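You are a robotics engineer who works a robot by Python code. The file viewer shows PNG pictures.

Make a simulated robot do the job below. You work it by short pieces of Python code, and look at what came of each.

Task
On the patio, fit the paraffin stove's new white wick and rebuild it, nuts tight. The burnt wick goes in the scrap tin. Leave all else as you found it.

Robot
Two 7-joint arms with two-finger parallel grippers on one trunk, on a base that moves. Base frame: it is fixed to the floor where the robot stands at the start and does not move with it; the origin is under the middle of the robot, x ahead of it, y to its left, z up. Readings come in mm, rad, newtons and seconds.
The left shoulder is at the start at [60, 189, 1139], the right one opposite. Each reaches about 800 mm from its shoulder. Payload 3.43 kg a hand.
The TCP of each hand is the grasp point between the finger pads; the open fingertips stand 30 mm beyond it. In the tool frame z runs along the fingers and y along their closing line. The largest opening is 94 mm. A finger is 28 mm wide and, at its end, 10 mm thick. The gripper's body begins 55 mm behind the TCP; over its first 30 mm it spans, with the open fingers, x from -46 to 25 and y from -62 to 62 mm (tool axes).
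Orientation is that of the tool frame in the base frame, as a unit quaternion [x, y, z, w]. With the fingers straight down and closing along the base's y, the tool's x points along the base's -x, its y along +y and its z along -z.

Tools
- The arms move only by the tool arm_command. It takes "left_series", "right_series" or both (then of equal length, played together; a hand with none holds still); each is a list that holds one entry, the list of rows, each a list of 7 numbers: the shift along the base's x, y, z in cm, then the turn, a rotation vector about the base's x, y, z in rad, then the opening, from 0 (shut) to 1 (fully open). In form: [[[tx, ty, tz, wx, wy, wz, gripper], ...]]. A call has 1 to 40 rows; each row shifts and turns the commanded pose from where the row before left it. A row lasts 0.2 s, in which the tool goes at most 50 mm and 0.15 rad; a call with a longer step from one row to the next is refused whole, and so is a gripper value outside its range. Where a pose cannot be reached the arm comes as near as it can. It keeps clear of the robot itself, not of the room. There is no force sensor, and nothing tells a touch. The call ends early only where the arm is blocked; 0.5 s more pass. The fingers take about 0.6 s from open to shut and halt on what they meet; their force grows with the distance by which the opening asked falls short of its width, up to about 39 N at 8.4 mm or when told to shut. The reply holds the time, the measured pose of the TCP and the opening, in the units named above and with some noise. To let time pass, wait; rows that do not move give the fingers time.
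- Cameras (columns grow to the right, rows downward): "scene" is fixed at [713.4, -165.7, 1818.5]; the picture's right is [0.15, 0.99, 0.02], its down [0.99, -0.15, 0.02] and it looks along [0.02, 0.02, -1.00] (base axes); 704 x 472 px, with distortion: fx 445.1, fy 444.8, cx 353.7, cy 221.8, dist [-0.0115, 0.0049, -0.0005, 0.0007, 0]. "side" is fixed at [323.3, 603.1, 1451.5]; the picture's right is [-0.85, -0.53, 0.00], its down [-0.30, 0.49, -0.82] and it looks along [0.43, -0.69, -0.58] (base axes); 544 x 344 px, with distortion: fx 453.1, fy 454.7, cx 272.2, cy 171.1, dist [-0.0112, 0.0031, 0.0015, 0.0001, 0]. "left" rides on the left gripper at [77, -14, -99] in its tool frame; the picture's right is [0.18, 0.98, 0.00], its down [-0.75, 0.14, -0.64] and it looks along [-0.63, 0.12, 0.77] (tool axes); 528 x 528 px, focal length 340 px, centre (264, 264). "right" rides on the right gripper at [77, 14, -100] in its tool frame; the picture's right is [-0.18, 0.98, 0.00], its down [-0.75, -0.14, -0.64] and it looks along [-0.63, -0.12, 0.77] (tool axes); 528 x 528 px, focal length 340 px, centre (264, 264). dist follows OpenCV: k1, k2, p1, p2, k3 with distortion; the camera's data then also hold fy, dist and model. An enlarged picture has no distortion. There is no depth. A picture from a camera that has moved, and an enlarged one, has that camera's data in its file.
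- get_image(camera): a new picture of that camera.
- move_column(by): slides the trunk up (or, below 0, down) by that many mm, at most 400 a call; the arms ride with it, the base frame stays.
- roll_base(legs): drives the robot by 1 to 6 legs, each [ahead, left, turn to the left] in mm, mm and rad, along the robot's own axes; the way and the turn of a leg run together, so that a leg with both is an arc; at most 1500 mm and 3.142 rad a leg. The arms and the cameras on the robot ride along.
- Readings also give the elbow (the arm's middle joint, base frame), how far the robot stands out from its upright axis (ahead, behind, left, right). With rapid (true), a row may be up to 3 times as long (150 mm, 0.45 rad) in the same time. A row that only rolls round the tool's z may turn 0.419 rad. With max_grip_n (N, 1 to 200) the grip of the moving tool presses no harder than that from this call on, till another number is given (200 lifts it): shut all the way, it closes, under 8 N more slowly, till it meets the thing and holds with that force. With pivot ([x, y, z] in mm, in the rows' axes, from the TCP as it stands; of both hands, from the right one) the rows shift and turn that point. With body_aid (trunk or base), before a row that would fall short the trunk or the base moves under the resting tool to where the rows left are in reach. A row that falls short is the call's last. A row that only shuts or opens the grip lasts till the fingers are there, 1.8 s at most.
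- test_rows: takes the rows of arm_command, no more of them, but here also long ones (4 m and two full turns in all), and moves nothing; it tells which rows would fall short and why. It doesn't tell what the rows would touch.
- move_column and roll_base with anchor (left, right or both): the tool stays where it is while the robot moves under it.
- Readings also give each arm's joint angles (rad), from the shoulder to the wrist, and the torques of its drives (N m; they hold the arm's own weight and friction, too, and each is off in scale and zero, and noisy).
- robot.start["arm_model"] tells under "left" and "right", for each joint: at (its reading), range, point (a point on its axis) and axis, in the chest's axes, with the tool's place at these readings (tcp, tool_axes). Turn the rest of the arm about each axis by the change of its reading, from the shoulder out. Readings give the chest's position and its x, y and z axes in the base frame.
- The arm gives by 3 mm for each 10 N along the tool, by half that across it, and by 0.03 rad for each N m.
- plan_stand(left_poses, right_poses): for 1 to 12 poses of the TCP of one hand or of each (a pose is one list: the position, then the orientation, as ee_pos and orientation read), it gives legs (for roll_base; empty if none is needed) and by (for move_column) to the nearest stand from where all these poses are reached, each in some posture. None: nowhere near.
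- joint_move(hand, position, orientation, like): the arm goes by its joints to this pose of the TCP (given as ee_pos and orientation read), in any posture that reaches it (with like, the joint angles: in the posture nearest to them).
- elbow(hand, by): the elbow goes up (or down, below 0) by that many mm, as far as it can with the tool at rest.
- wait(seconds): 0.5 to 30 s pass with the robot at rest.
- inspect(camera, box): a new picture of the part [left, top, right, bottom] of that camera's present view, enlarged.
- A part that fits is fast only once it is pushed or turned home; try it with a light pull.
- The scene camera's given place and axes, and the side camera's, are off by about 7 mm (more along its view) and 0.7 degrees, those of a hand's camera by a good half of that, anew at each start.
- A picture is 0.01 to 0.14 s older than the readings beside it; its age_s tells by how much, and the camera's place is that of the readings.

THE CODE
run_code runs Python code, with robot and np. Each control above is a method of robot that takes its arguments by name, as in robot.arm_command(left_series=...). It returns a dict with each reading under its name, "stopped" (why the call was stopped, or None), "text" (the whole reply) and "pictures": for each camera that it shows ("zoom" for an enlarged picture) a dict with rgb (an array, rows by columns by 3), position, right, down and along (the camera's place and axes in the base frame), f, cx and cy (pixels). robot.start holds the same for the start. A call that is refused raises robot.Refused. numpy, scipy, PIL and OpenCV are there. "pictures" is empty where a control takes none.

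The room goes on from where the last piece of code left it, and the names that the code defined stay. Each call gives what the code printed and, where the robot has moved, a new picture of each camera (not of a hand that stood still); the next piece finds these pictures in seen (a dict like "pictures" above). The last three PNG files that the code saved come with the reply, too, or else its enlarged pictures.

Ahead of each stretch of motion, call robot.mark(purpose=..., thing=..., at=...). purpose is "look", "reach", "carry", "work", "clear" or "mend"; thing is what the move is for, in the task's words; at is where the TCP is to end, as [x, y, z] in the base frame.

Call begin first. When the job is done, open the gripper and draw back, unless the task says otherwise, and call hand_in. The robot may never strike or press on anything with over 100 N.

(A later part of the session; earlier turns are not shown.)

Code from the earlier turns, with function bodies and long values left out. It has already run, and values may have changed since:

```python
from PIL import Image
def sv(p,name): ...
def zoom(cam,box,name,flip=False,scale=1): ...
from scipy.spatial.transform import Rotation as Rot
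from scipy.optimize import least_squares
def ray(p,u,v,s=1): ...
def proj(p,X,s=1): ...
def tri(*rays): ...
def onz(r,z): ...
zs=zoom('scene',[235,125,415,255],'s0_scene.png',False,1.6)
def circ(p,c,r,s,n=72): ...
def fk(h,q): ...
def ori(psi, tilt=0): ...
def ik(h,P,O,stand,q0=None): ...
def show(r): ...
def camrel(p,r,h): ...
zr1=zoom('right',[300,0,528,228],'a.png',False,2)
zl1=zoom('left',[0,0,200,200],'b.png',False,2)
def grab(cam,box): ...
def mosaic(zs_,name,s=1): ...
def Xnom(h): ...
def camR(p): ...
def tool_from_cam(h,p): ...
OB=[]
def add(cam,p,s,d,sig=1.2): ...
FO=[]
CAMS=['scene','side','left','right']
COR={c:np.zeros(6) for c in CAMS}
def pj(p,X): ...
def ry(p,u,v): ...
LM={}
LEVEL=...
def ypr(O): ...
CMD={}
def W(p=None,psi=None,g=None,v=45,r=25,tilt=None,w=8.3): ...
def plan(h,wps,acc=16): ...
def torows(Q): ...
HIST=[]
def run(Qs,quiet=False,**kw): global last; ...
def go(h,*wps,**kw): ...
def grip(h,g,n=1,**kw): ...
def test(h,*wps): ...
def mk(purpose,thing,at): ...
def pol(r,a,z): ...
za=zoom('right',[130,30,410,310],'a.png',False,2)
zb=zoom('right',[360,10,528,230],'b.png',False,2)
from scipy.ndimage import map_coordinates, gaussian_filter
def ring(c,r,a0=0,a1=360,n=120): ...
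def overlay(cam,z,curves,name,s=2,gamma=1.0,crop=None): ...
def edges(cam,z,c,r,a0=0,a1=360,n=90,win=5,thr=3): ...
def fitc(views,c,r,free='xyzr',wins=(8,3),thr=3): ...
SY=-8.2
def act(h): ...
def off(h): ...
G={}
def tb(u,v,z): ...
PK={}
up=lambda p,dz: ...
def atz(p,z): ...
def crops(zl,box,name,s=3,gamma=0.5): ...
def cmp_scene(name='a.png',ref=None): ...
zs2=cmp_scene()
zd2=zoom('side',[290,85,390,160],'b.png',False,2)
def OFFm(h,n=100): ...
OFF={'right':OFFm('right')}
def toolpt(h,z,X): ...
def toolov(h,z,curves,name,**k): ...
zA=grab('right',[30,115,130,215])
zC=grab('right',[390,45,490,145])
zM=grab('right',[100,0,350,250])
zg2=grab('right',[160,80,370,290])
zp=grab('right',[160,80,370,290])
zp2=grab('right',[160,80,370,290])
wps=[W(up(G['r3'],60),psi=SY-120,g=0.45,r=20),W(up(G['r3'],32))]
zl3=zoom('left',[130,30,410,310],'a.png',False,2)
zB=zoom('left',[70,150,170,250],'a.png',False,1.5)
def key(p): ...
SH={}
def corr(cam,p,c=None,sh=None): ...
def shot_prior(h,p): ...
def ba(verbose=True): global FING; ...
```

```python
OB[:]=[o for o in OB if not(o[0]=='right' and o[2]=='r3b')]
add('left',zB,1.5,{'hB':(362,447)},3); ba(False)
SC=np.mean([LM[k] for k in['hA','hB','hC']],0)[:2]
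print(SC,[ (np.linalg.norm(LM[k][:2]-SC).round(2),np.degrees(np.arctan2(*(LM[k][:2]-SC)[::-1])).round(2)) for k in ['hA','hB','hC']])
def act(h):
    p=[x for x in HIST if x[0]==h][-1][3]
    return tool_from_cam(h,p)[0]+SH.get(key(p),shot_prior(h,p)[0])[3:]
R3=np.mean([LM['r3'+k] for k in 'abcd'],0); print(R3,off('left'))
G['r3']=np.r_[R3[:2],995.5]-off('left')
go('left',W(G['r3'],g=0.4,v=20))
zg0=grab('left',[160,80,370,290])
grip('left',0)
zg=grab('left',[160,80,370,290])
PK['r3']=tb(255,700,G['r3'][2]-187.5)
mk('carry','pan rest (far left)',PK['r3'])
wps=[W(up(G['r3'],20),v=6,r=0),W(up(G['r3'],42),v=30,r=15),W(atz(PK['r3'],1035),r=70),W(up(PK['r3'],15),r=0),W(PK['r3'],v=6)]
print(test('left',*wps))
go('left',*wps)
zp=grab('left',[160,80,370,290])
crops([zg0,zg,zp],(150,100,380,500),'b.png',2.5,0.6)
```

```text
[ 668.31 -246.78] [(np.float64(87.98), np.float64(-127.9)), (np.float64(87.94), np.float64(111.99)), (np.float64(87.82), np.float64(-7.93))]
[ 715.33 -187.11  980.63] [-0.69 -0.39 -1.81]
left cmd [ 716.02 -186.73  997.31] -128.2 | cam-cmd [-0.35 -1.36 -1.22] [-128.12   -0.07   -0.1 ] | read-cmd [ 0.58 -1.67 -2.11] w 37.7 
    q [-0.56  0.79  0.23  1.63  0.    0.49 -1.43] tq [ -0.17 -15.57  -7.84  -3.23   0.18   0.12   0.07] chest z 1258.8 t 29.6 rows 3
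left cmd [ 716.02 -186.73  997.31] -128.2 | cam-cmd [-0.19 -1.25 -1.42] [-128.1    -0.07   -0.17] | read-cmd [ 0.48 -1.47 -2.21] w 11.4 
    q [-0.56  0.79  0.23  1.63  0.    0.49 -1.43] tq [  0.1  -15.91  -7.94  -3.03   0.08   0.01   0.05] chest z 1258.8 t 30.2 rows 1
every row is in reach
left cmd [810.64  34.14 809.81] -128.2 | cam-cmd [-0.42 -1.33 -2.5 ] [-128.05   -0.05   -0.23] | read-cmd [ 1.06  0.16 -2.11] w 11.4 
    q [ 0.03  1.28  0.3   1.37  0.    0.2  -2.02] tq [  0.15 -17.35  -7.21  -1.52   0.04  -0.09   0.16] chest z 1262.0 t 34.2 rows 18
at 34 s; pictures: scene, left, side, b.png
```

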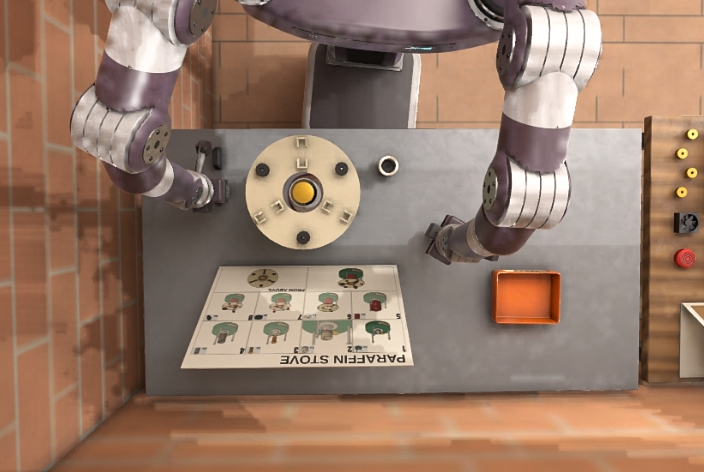

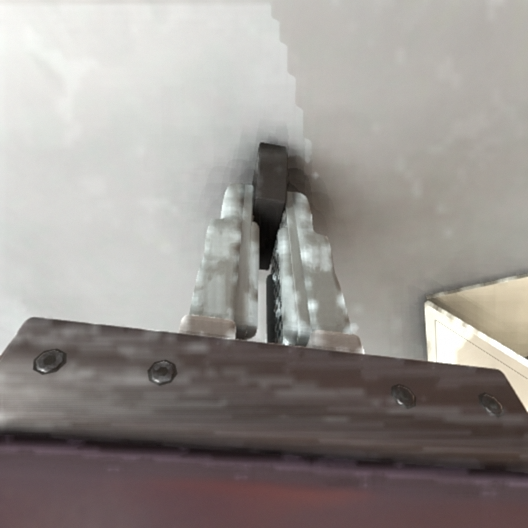

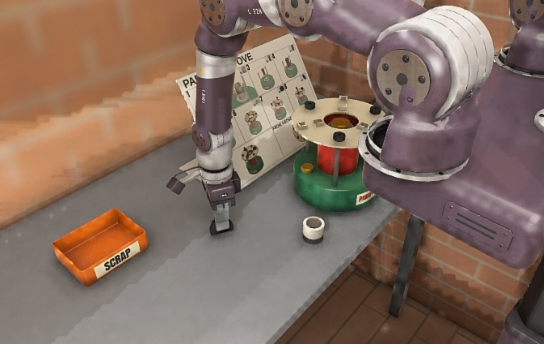

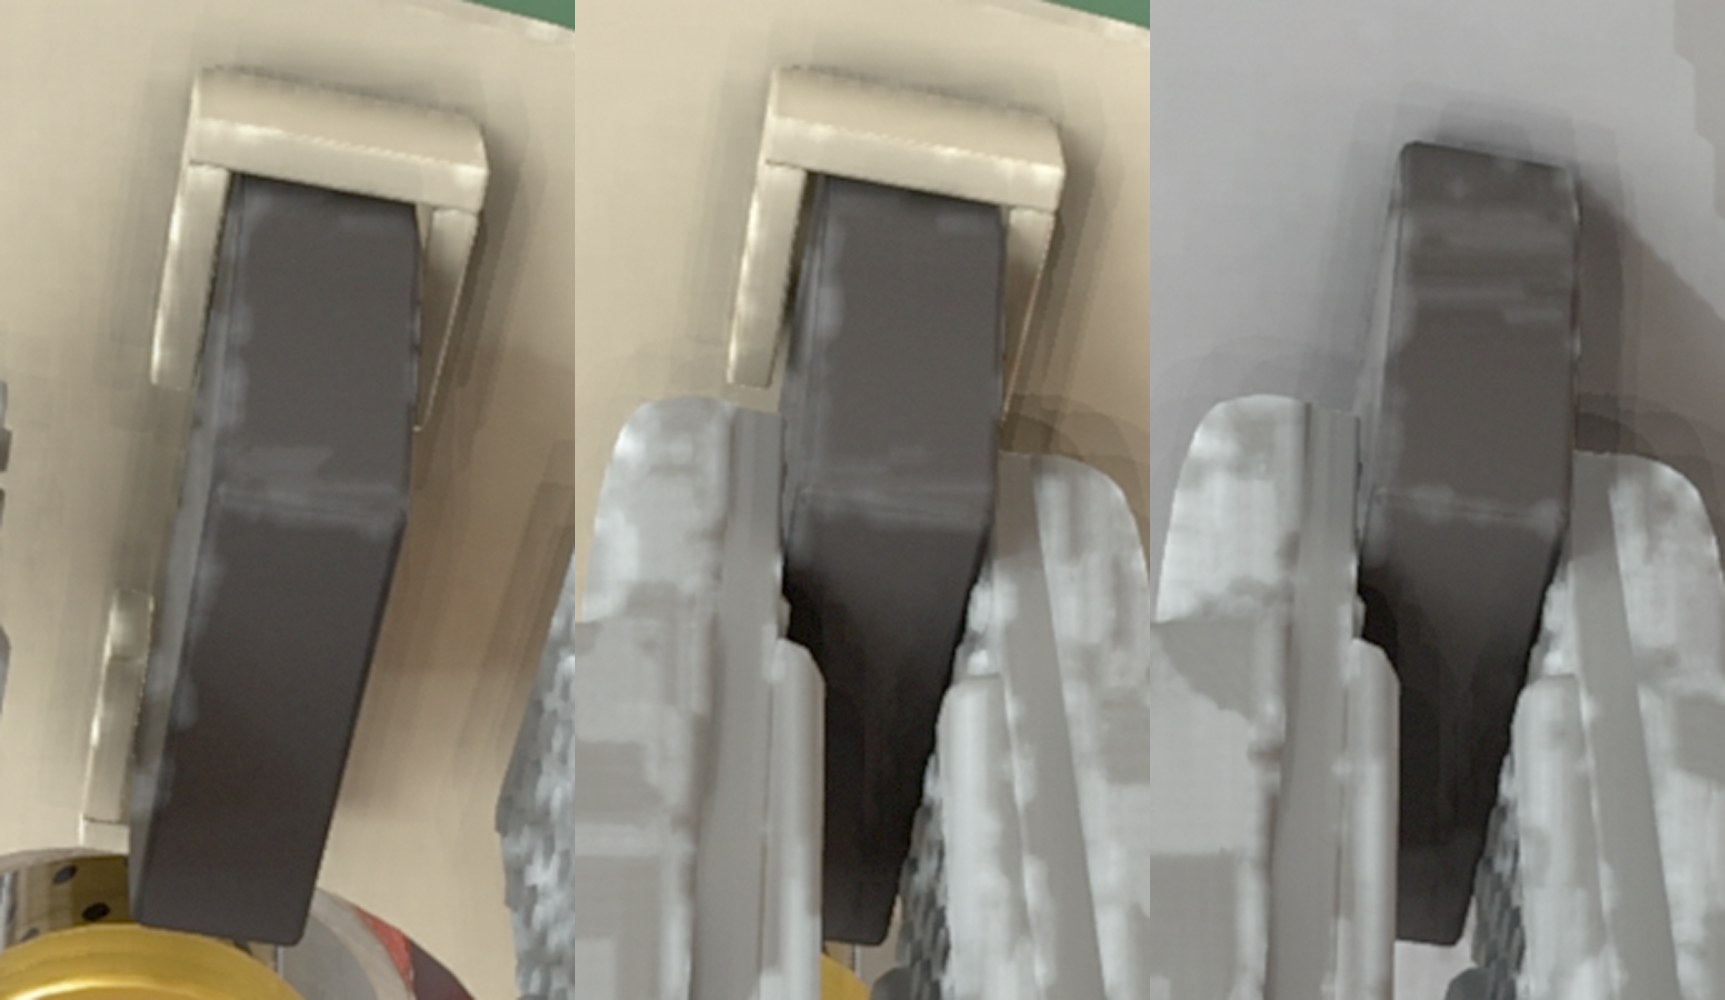

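```python
mk('clear','pan rest (far left)',PK['r3'])
grip('left',0.4)
zp3=grab('left',[160,80,370,290])
def poly(cam,z,s,pts,zz):
    X=np.array([onz(ry(corr(cam,z),u/s,v/s),zz) for u,v in pts]); c=X.mean(0); d=X-c
    a=np.angle(np.mean(np.exp(12j*np.arctan2(d[:,1],d[:,0]))))/12
    return c,np.linalg.norm(d,axis=1).mean(),(np.degrees(a)+15)%30,X
ZN=LM['hA'][2]; print(ZN)
vA=[(111,212),(188,166),(300,174),(401,230),(473,321),(494,412),(465,485),(391,520),(295,514),(197,467),(123,387),(89,293)]
vC=[(u-633.6,v) for u,v in [(1026,107),(1142,117),(1214,194),(1221,307),(1166,428),(1071,522),(961,568),(858,559),(785,496),(766,395),(805,277),(901,169)]]
vB=[(180,337),(249,284),(346,277),(449,317),(524,391),(555,474),(533,549),(470,595),(378,602),(284,567),(205,500),(167,415)]
FL={}
for n,cam,z,s,v in [('A','right',zA,1.2,vA),('C','right',zC,1.2,vC),('B','left',zB,1.5,vB)]:
    c,rad,a,X=poly(cam,z,s,v,ZN-0.4); FL[n]=a; print(n,c,rad,a)
for top,(u,v) in zip(X[1:6],[(299,218),(393,212),(492,249),(563,321),(592,404)]):
    print(tri(ry(corr('left',zB),u/1.5,v/1.5),(top,np.array([0,0,1.]))))
print('stud top',tri(ry(corr('left',zB),371/1.5,433/1.5),(LM['hB'],np.array([0,0,1.]))))
pl=fitc([('right',za),('right',zb),('right',zr1),('left',zl1),('left',zl3),('scene',zs)],[*SC,947],111.7)
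zn=zoom('side',[325,120,360,150],'a.png',False,1.5)
overlay('side',zn,[ring(LM['hB'],12.8),ring(atz(LM['hB'],pl[2]),9),ring(atz(LM['hB'],951),12.8)],'a.png',2,0.6);
```

```text
left cmd [810.64  34.14 809.81] -128.2 | cam-cmd [-0.56 -0.92 -1.1 ] [-128.03   -0.14   -0.29] | read-cmd [ 0.76 -0.34 -1.81] w 36.9 
    q [ 0.03  1.28  0.3   1.37 -0.    0.2  -2.02] tq [ -0.33 -16.21  -6.86  -1.62   0.14  -0.02   0.1 ] chest z 1262.0 t 34.9 rows 1
961.1374238495727
A [ 614.03 -316.41  960.74] 13.054971657496145 7.009559335200921
C [ 755.52 -258.99  960.74] 12.951683487621546 7.197094949552295
B [ 635.2  -165.34  960.74] 12.943198176387133 6.847949483630229
(array([ 637.17, -152.54,  951.01]), [0.05, 0.05])
(array([ 643.22, -155.16,  951.03]), [0.02, 0.02])
(array([ 647.23, -160.53,  950.76]), [0.04, 0.04])
(array([ 647.92, -167.14,  950.73]), [0.05, 0.05])
(array([ 645.47, -173.21,  950.93]), [0.02, 0.02])
stud top (array([ 635.38, -165.25,  959.24]), [0.0, 0.0])
circle [ 668.35 -246.95  946.72  112.27] n 244 med 0.14
at 35 s; pictures: scene, left, side, a.png
```

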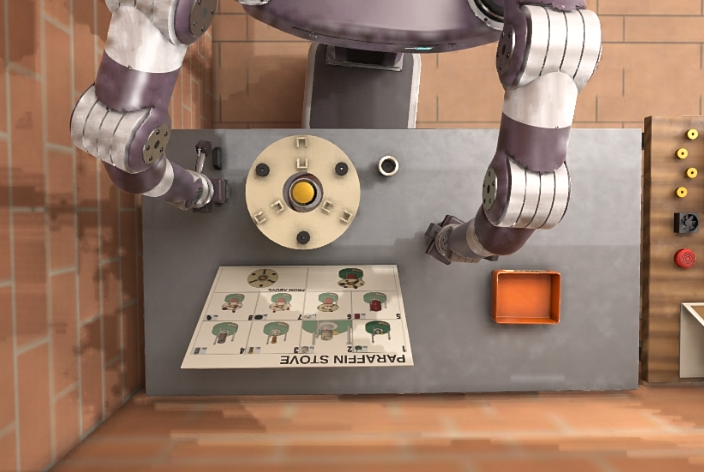

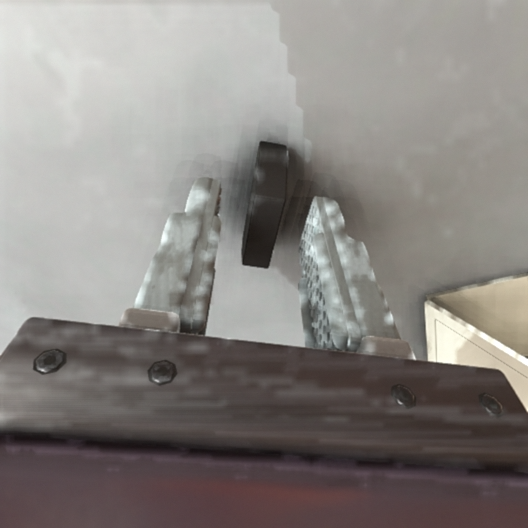

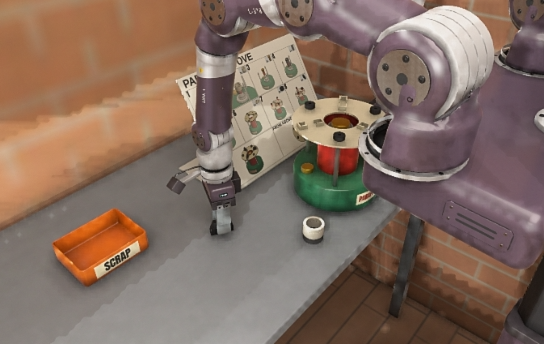

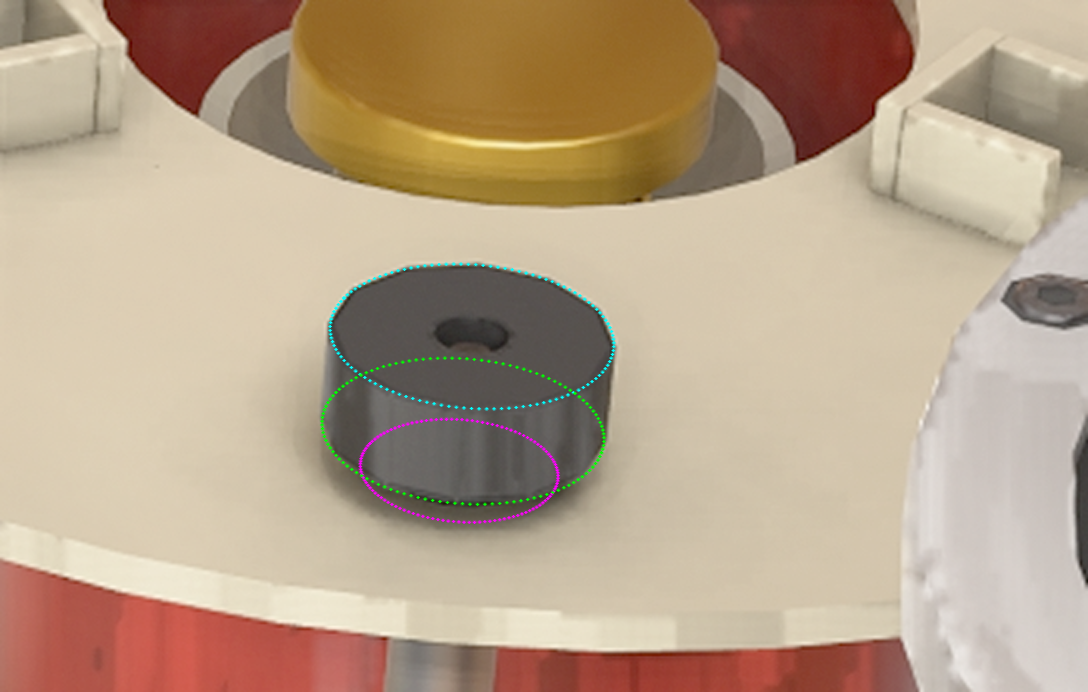

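```python
overlay('side',zn,[ring([*SC,947],112,n=600),ring([*SC,943],112,n=600),ring([*SC,950],112,n=600),ring([*SC,947],40,n=300),ring([*SC,942],21,n=200)],'a.png',2,0.8)
overlay('side',zd2,[ring([*SC,947],112,n=300),ring([*SC,947],40,n=100),ring([*SC,942],21,n=100),ring([*SC,928],29,n=100)],'b.png',2,0.8)
cp=fitc([('right',za,(-90,90)),('right',zr1,(-60,120)),('left',zl3,(150,310)),('scene',zs),('side',zd2,(180,360))],LM['cap'],20.8)
sl=fitc([('right',za,(90,270)),('right',zr1),('right',zM),('left',zl1),('scene',zs)],[*SC,928],29.3,wins=(6,2))
overlay('right',zr1,[ring(cp[:3],cp[3]),ring(sl[:3],sl[3]),ring([*SC,947],40)],'c.png',2,0.8);
```

```text
circle [ 668.65 -246.96  942.61   20.99] n 412 med 0.19
circle [ 668.34 -246.95  931.44   29.39] n 337 med 0.12
at 35 s; pictures: a.png, b.png, c.png
```

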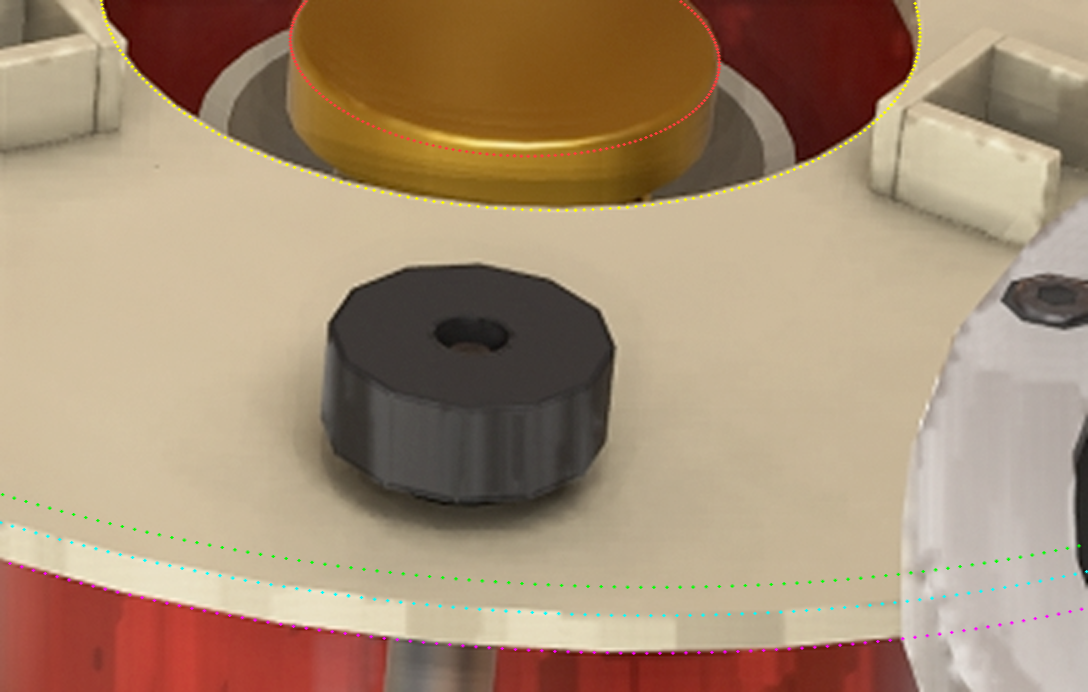

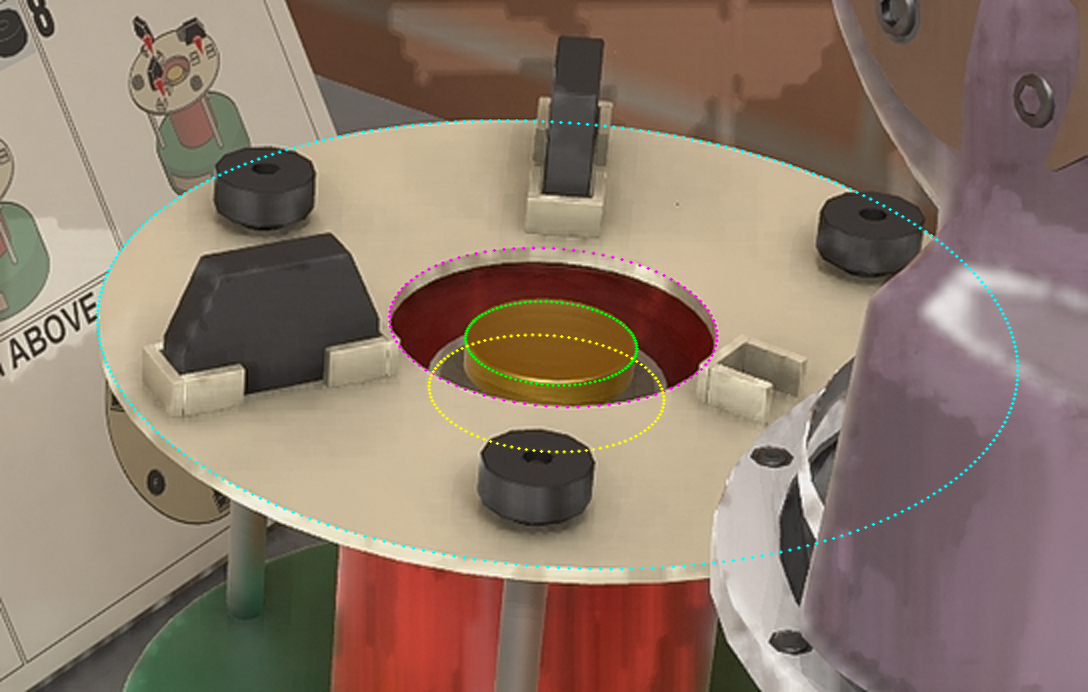

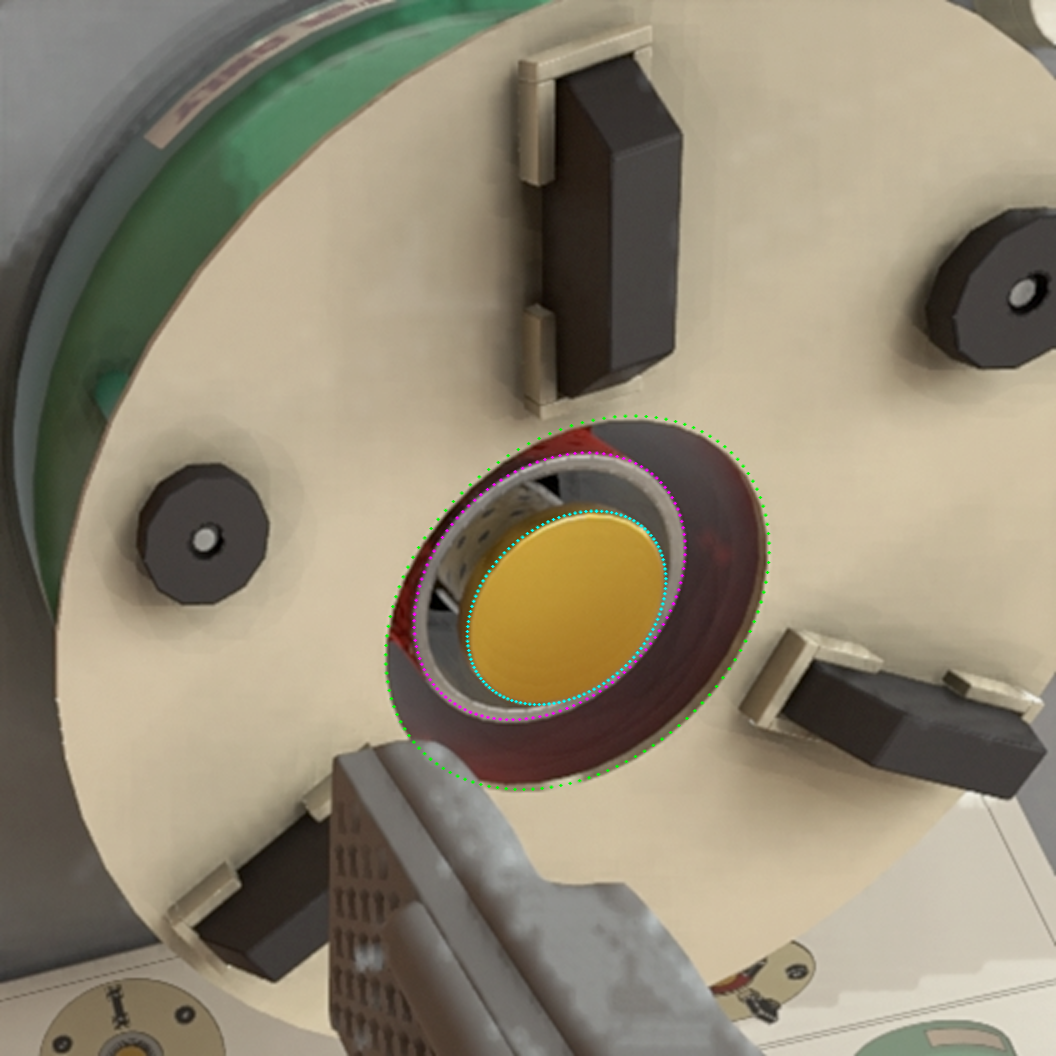

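```python
SY=-7.95; SC=np.array([668.35,-246.85])
NUT={'C':pol(88,SY,961.1),'B':pol(88,SY+120,961.1),'A':pol(88,SY-120,961.1)}
stand=(316.8,-49.2,-0.2465,1259)
for h,n in [('left','B'),('right','A'),('right','C'),('right','B')]:
    q,e=ik(h,atz(NUT[n],981),ori(-14),stand); print(h,n,q,e, 'mid psi',-14-np.degrees(q[6])*(1 if h=='left' else -1))
OFF['left']=OFFm('left'); OFF['right']=OFFm('right'); print(OFF)
G['B']=atz(NUT['B'],981)-OFF['left']
wps=[W(atz(PK['r3'],1025),psi=-160,r=80),W(atz(G['B'],1025),psi=-203,g=0.45,r=25),W(G['B'],v=15)]
print(test('left',*wps))
mk('reach','nut (near left)',G['B'])
go('left',*wps)
NB={'left':[210,120,330,240],'right':[200,115,320,235]}
def nutview(h,name='a.png',zt=19.9,extra=[]):
    z=grab(h,NB[h])
    t=np.radians(np.arange(12)*30+15)
    toolov(h,z,[np.stack([13*np.cos(t),13*np.sin(t),0*t+zt+.4],1),ring([0,0,zt],3.2,n=24),[[0,0,zt]]]+extra,name,gamma=0.55)
    return z
zn0=nutview('left')
```

```text
left B [-0.68  0.67  0.35  1.86  0.    0.27  0.68] 7.810285460299278e-05 mid psi -52.98952418376314
right A [-0.01  0.52  0.49  2.03  0.    0.11  0.  ] 0.0020772504236450623 mid psi -13.824174201497723
right C [-0.22  0.81  0.28  1.57  0.    0.48  0.21] 7.701765390799912e-05 mid psi -1.710605958163466
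right B [-0.51  0.57  0.43  1.97  0.    0.17  0.5 ] 0.0001288603591617924 mid psi 14.681923145405175
{'right': array([ 0.48, -0.37, -2.01]), 'left': array([ 0.2 , -0.72, -1.92])}
every row is in reach
left cmd [ 635.12 -164.57  982.92] -203.0 | cam-cmd [-2.05 -0.35 -1.97] [157.19  -0.05  -0.12] | read-cmd [-0.92  0.67  0.18] w 41.9 
    q [-0.68  0.66  0.37  1.85 -0.    0.26 -2.61] tq [  0.19 -13.55  -6.73  -1.87   0.15  -0.05   0.12] chest z 1262.0 t 38.3 rows 15
at 38 s; pictures: scene, left, side, a.png
```

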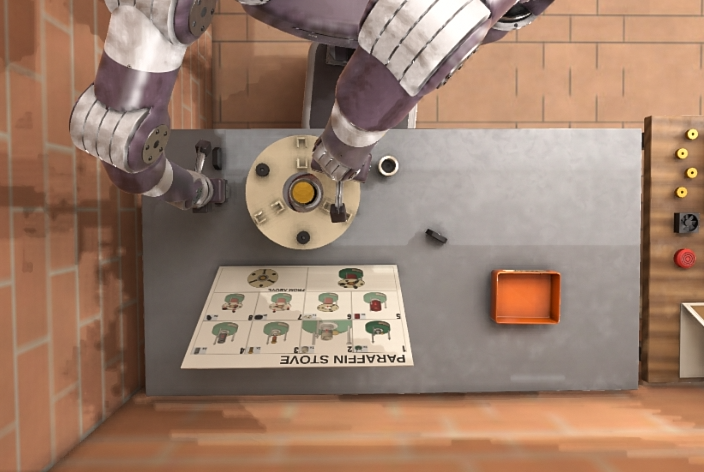

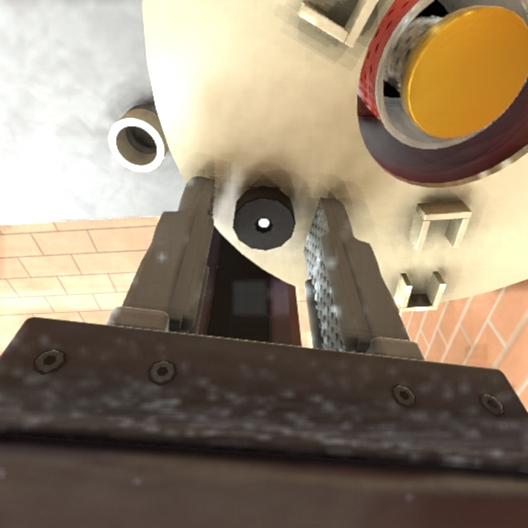

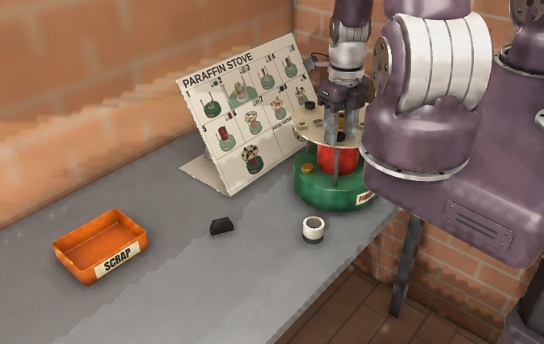

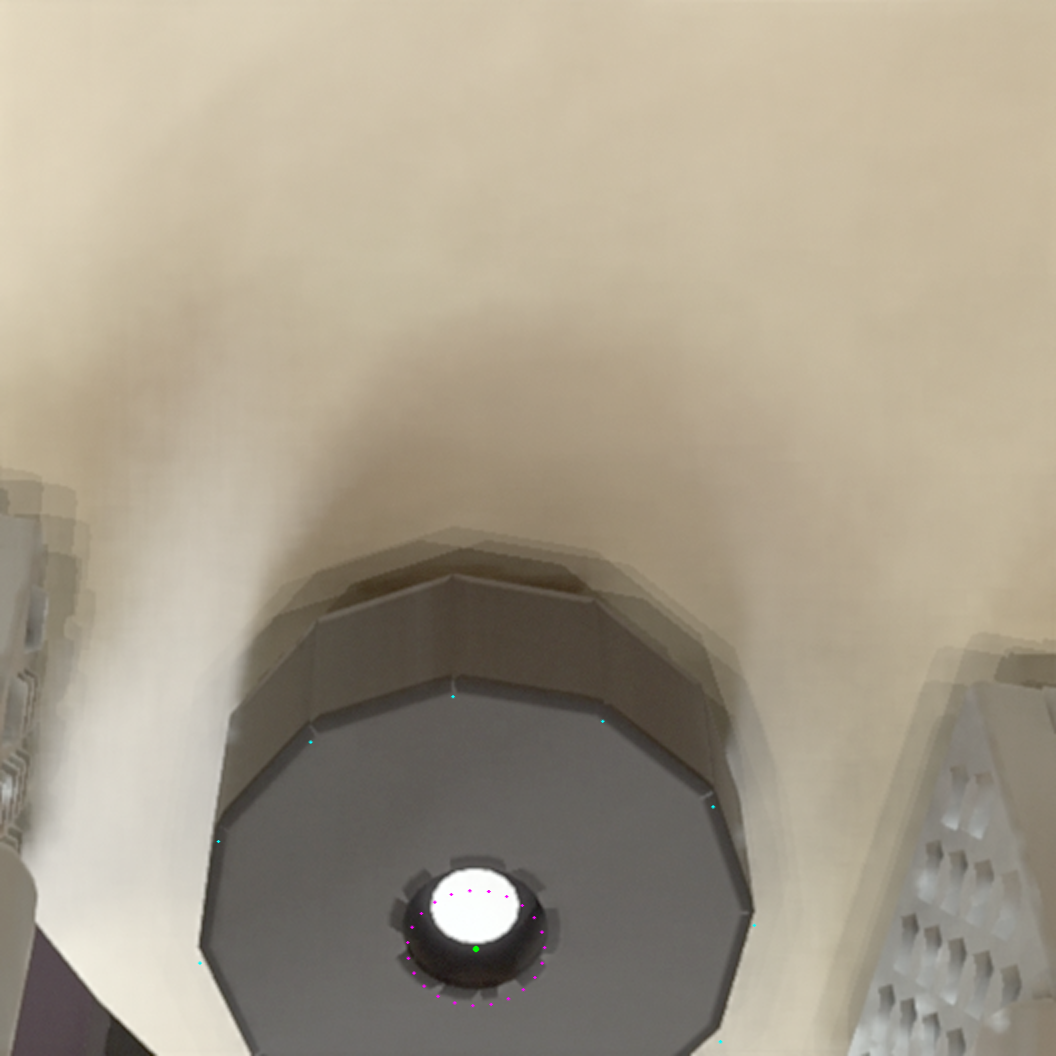

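```python
NB={'left':[205,160,325,280],'right':[205,155,325,275]}
def cedges(p,rgb,X,win,thr=3):
    uv=pj(p,X); t=np.gradient(uv,axis=0); t/=np.linalg.norm(t,axis=1)[:,None]+1e-9; nn=np.stack([t[:,1],-t[:,0]],1)
    im=gaussian_filter((rgb/255.)**0.6*255,(0.7,0.7,0)); ss=np.arange(-win,win+.01,.25); out=[]
    for x,u,k in zip(X,uv,nn):
        q=u+ss[:,None]*k-0.5
        if q.min()<1 or q[:,0].max()>im.shape[1]-2 or q[:,1].max()>im.shape[0]-2: continue
        pr=np.stack([map_coordinates(im[...,j],[q[:,1],q[:,0]],order=1) for j in range(3)],1)
        g=gaussian_filter(np.linalg.norm(np.gradient(pr,axis=0),axis=1)*4,1.5); i=g.argmax()
        if g[i]>thr and 0<i<len(ss)-1: out.append(np.r_[x,u+ss[i]*k,k])
    return np.array(out).reshape(-1,7)
def farside(p,c,r,half=70,n=50,near=False):
    a=np.degrees(np.arctan2(*(np.array(c[:2])-p['position'][:2])[::-1]))+(180 if near else 0)
    return ring(c,r,a-half,a+half,n)
def locate(h,zl,curvefn,wins=(1.2,0.5,0.3),name=None):
    k=key(zl[0]); pr,sg=shot_prior(h,zl[0]); sh=SH.get(k,pr).copy()
    for wmm in wins:
        E=[]
        for z in zl:
            p=corr(h,z,sh=sh); cs=curvefn(p)
            E.append(np.vstack([cedges(p,z['rgb'],X,max(2,wmm*z['f']/150)) for X in cs]))
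        def f(s):
            res=[np.sum((pj(corr(h,z,sh=s),e[:,:3])-e[:,3:5])*e[:,5:7],1)*150/z['f']/0.25 for z,e in zip(zl,E) if len(e)]
            return np.r_[np.concatenate(res),(s-pr)/sg*[2,2,2,.5,.5,.5]]
        s=least_squares(f,sh,loss='cauchy',f_scale=1); sh=s.x
    SH[k]=sh
    print('shot',sh,'n',len(s.fun),'med mm',(np.median(np.abs(s.fun))*.25).round(2),'tcp',tool_from_cam(h,zl[0])[0]+sh[3:])
    if name: 
        ims=[overlay(h,z,curvefn(corr(h,z)),None,s=1.7,gamma=0.7) for z in zl]; Image.fromarray(np.hstack(ims)).save(name)
def npoly(c,a,z,r=13,n=4):
    t=np.radians(a+15+30*np.arange(13)); V=np.stack([c[0]+r*np.cos(t),c[1]+r*np.sin(t),0*t+z],1)
    return [V[i]+(V[i+1]-V[i])*np.linspace(.15,.85,n)[:,None] for i in range(12)]
def platecurves(p):
    return [farside(p,[*SC,947.2],40,60,near=True),farside(p,[*SC,943.2],40,50),ring([*SC,931.4],29.4,n=60),farside(p,[*SC,942.4],21,60,30),ring([*SC,947.2],112,n=200)]
def nutcurves(p,n,z=960.7,a=7):
    out=[]
    for s in npoly(NUT[n],a,z):
        m=s.mean(0)
        if (m[:2]-NUT[n][:2])@(NUT[n][:2]-p['position'][:2])>0: out.append(s)
    for s in npoly(NUT[n],a,z-10):
        m=s.mean(0); d=(NUT[n][:2]-p['position'][:2]); 
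        if (m[:2]-NUT[n][:2])@d/np.linalg.norm(d)<-6: out.append(s)
    return out
zl_=[grab('left',[130,100,330,300]),grab('left',[310,0,528,218])]
locate('left',zl_,lambda p:platecurves(p)+nutcurves(p,'B'),name='a.png')
print(act('left')-atz(NUT['B'],981))
```

```text
shot [-3.36 -0.15 -0.28  1.17  0.08 -0.09] n 166 med mm 0.09 tcp [ 634.23 -164.84  980.86]
[-1.08  0.45 -0.14]
at 38 s; pictures: a.png
```

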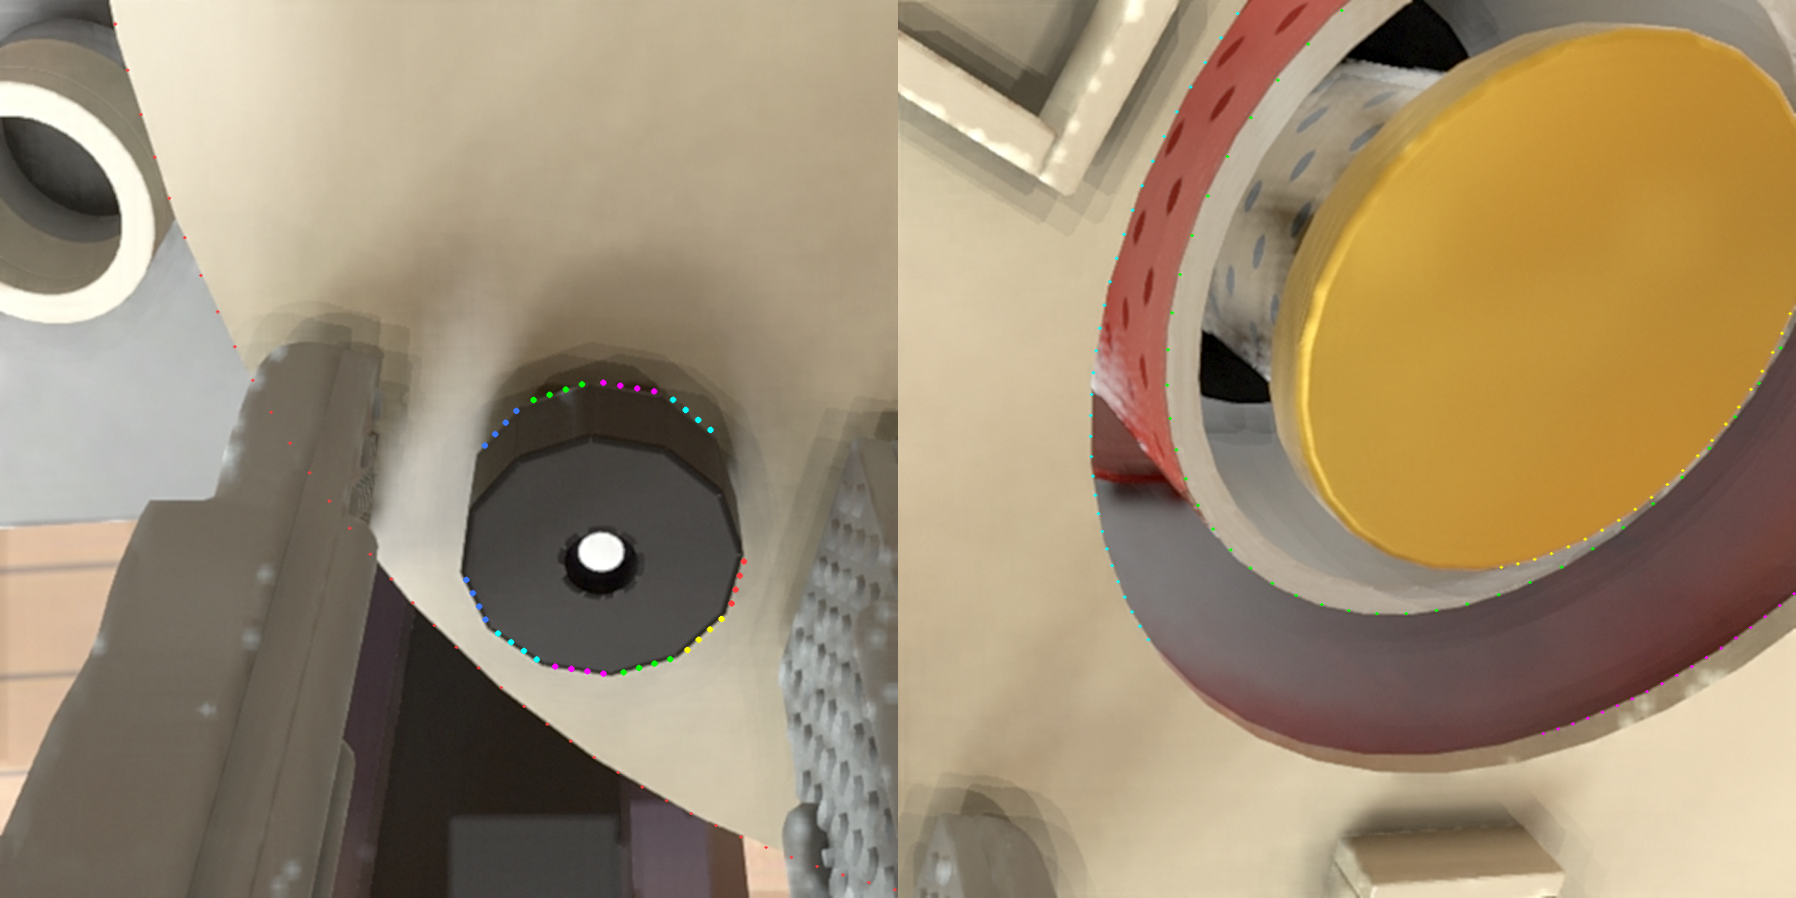

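```python
G['B']=CMD['left']['p']+[1.05,-0.45,0]
def state(h,**k):
    c=dict(CMD[h]); c.update(k); return np.r_[c['p'],c['psi'],c['tilt'],c['g']]
def nudge_grip(h,p,g=0,**kw):
    return run({h:np.array([state(h),state(h,p=p),state(h,p=p,g=g)])},**kw)
def roll(h,dpsi,step=22,**kw):
    a=abs(dpsi); 
    if step>12 and a>60:
        n=int(np.ceil((a-2*step/2)/step)); d=[step/2]+[(a-step)/n]*n+[step/2]
    else:
        n=int(np.ceil(a/step)); d=[a/n]*n
    ps=CMD[h]['psi']+np.sign(dpsi)*np.r_[0,np.cumsum(d)]
    return run({h:np.array([state(h,psi=x) for x in ps])},**kw)
nudge_grip('left',G['B'])
zn1=nutview('left','a.png')
mk('work','nut (near left)',G['B'])
roll('left',45,step=7.5)
zn2=nutview('left','b.png')
zs3=cmp_scene('c.png',zs2)
```

```text
left cmd [ 636.17 -165.02  982.92] -203.0 | cam-cmd [-0.68 -0.3  -0.85] [157.22  -0.17  -0.18] | read-cmd [ 0.13 -1.18 -1.12] w 23.8 
    q [-0.68  0.66  0.37  1.85 -0.    0.27 -2.61] tq [  0.73 -13.4   -6.71  -1.94   0.03   0.03   0.08] chest z 1260.7 t 39.0 rows 2
left cmd [ 636.17 -165.02  982.92] -158.0 | cam-cmd [-0.46 -0.84 -0.73] [-157.84   -0.11    0.01] | read-cmd [ 0.13 -1.08 -1.02] w 23.7 
    q [-0.68  0.65  0.38  1.84  0.    0.27 -1.83] tq [ -0.98 -14.53  -7.4   -2.17   0.23  -0.15   0.07] chest z 1260.7 t 40.6 rows 6
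at 41 s; pictures: scene, left, side, a.png, b.png, c.png
```

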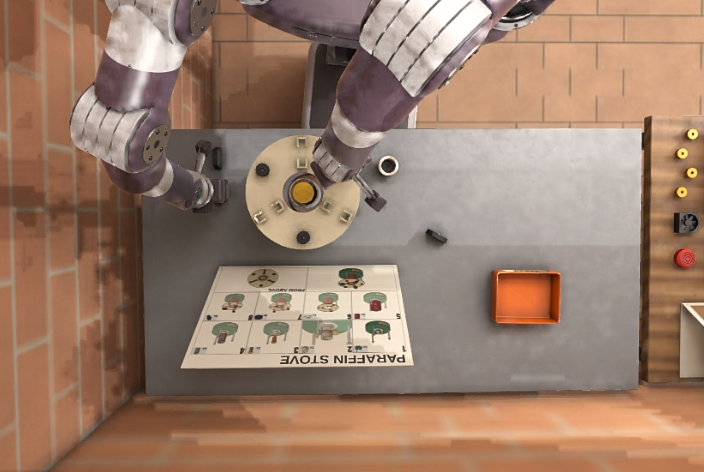

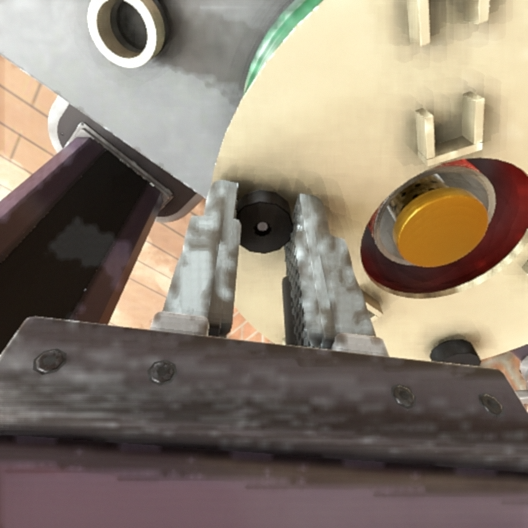

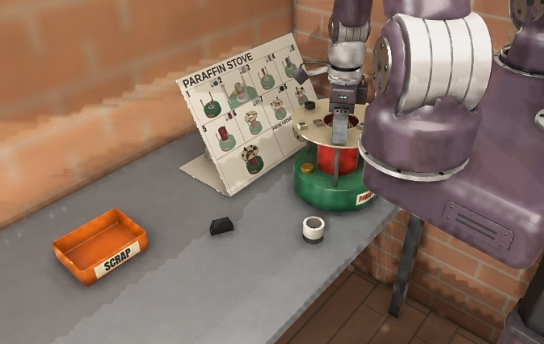

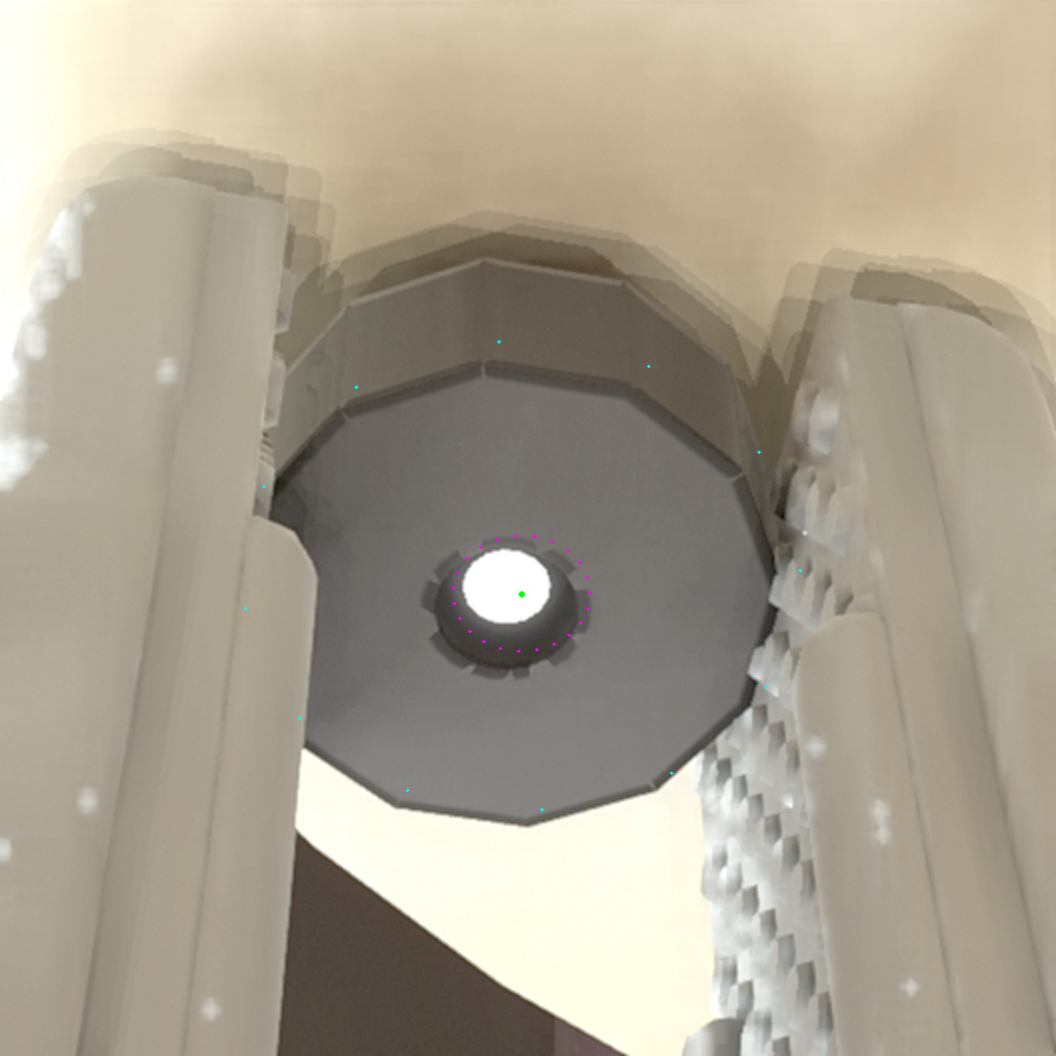

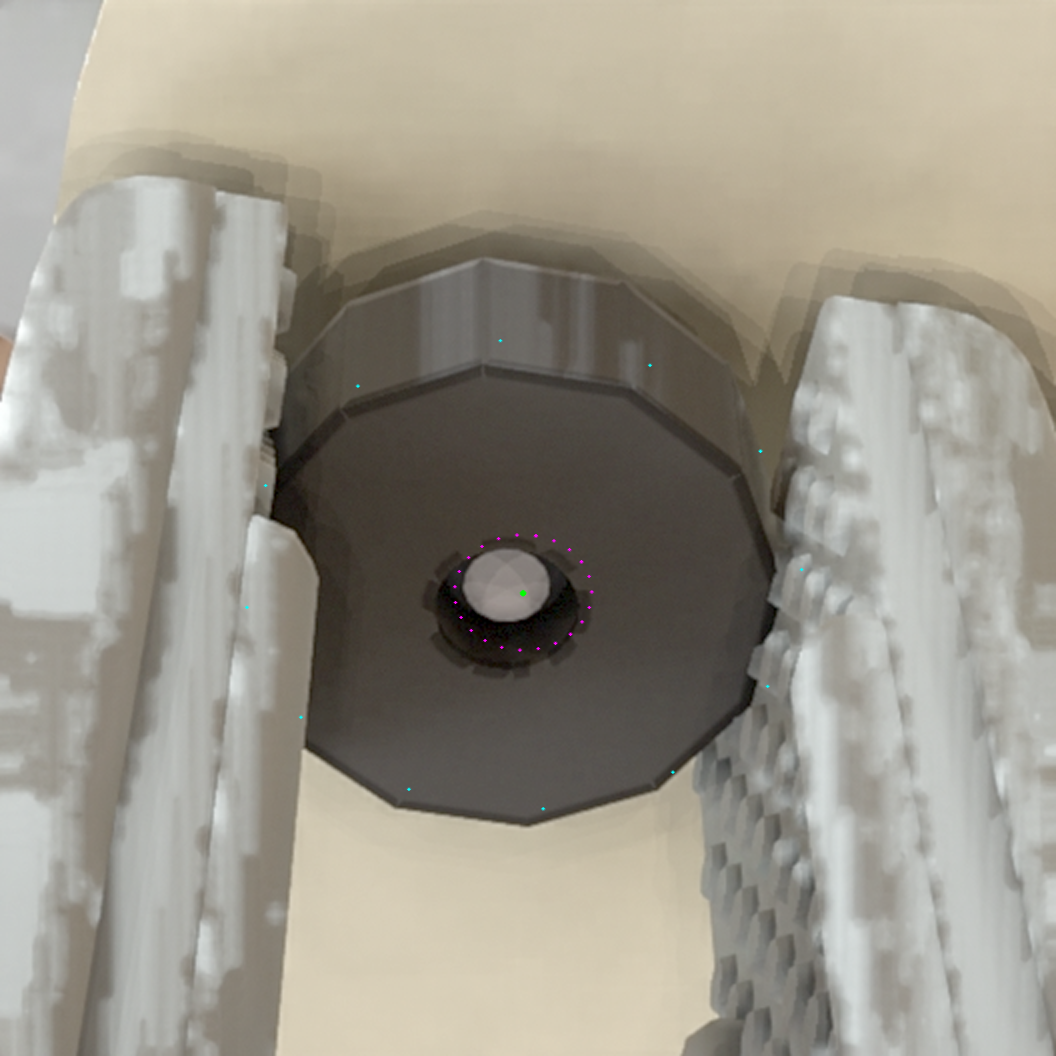

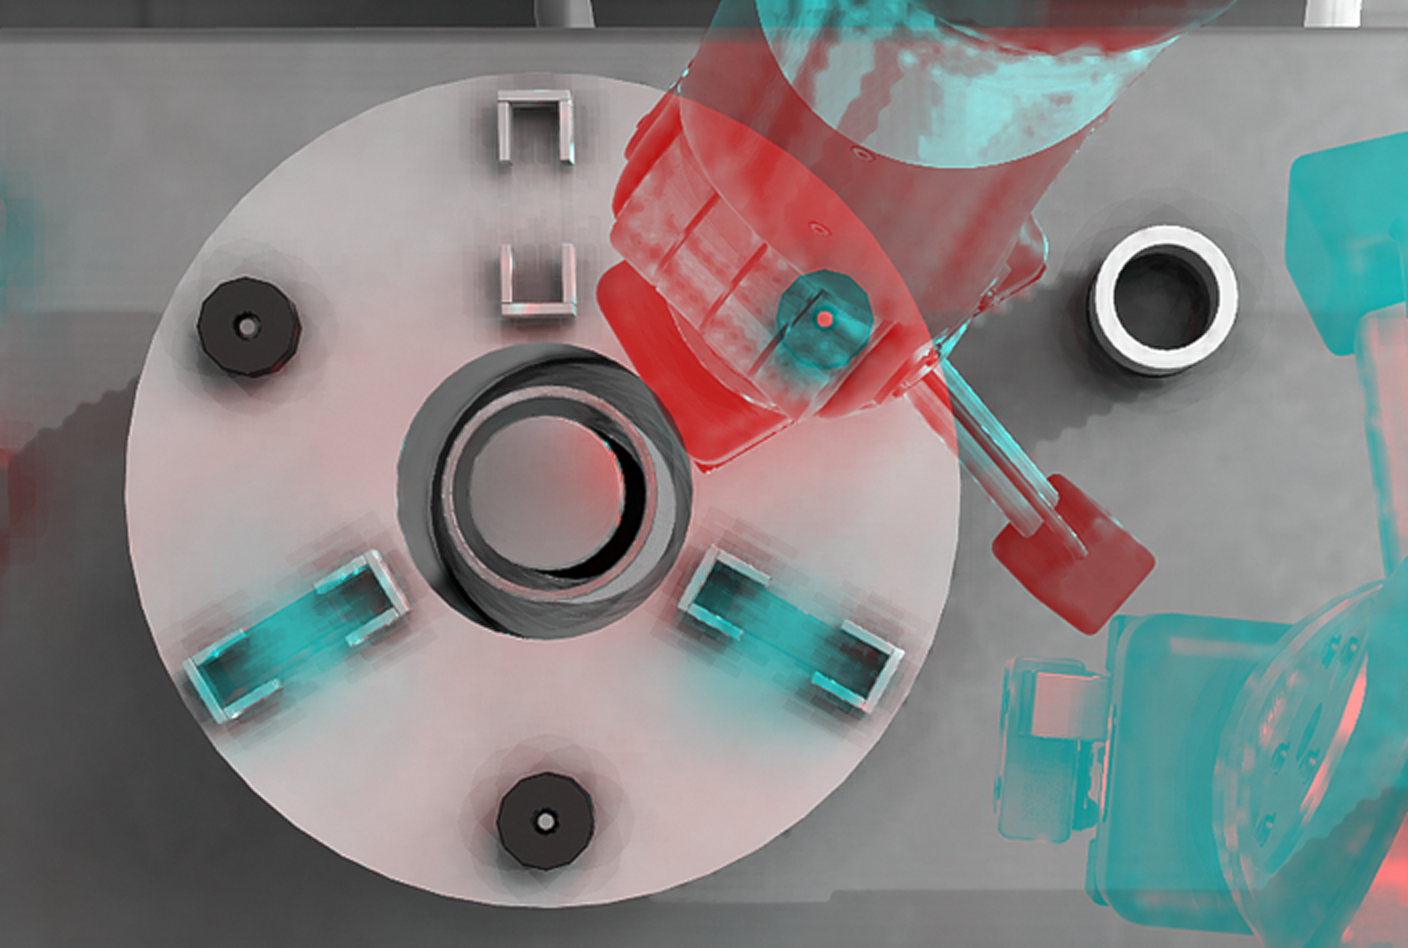

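```python
roll('left',255)
zn3=grab('left',NB['left'])
crops([zn1,zn2,zn3],(130,110,400,430),'a.png',2.4,0.55)
print(Xnom('left')[0],Xnom('right')[0])
```

```text
left cmd [ 636.17 -165.02  982.92] 97.0 | cam-cmd [-0.55 -1.31 -0.43] [97.33 -0.11  0.04] | read-cmd [-0.47 -0.78 -0.22] w 23.5 
    q [-0.68  0.65  0.38  1.84 -0.01  0.27  2.63] tq [ -0.06 -12.72  -6.32  -1.19   0.3    0.    -0.01] chest z 1260.8 t 43.8 rows 13
[  77.11  -14.79 -100.77] [ 77.61  13.24 -99.58]
at 44 s; pictures: scene, left, side, a.png
```

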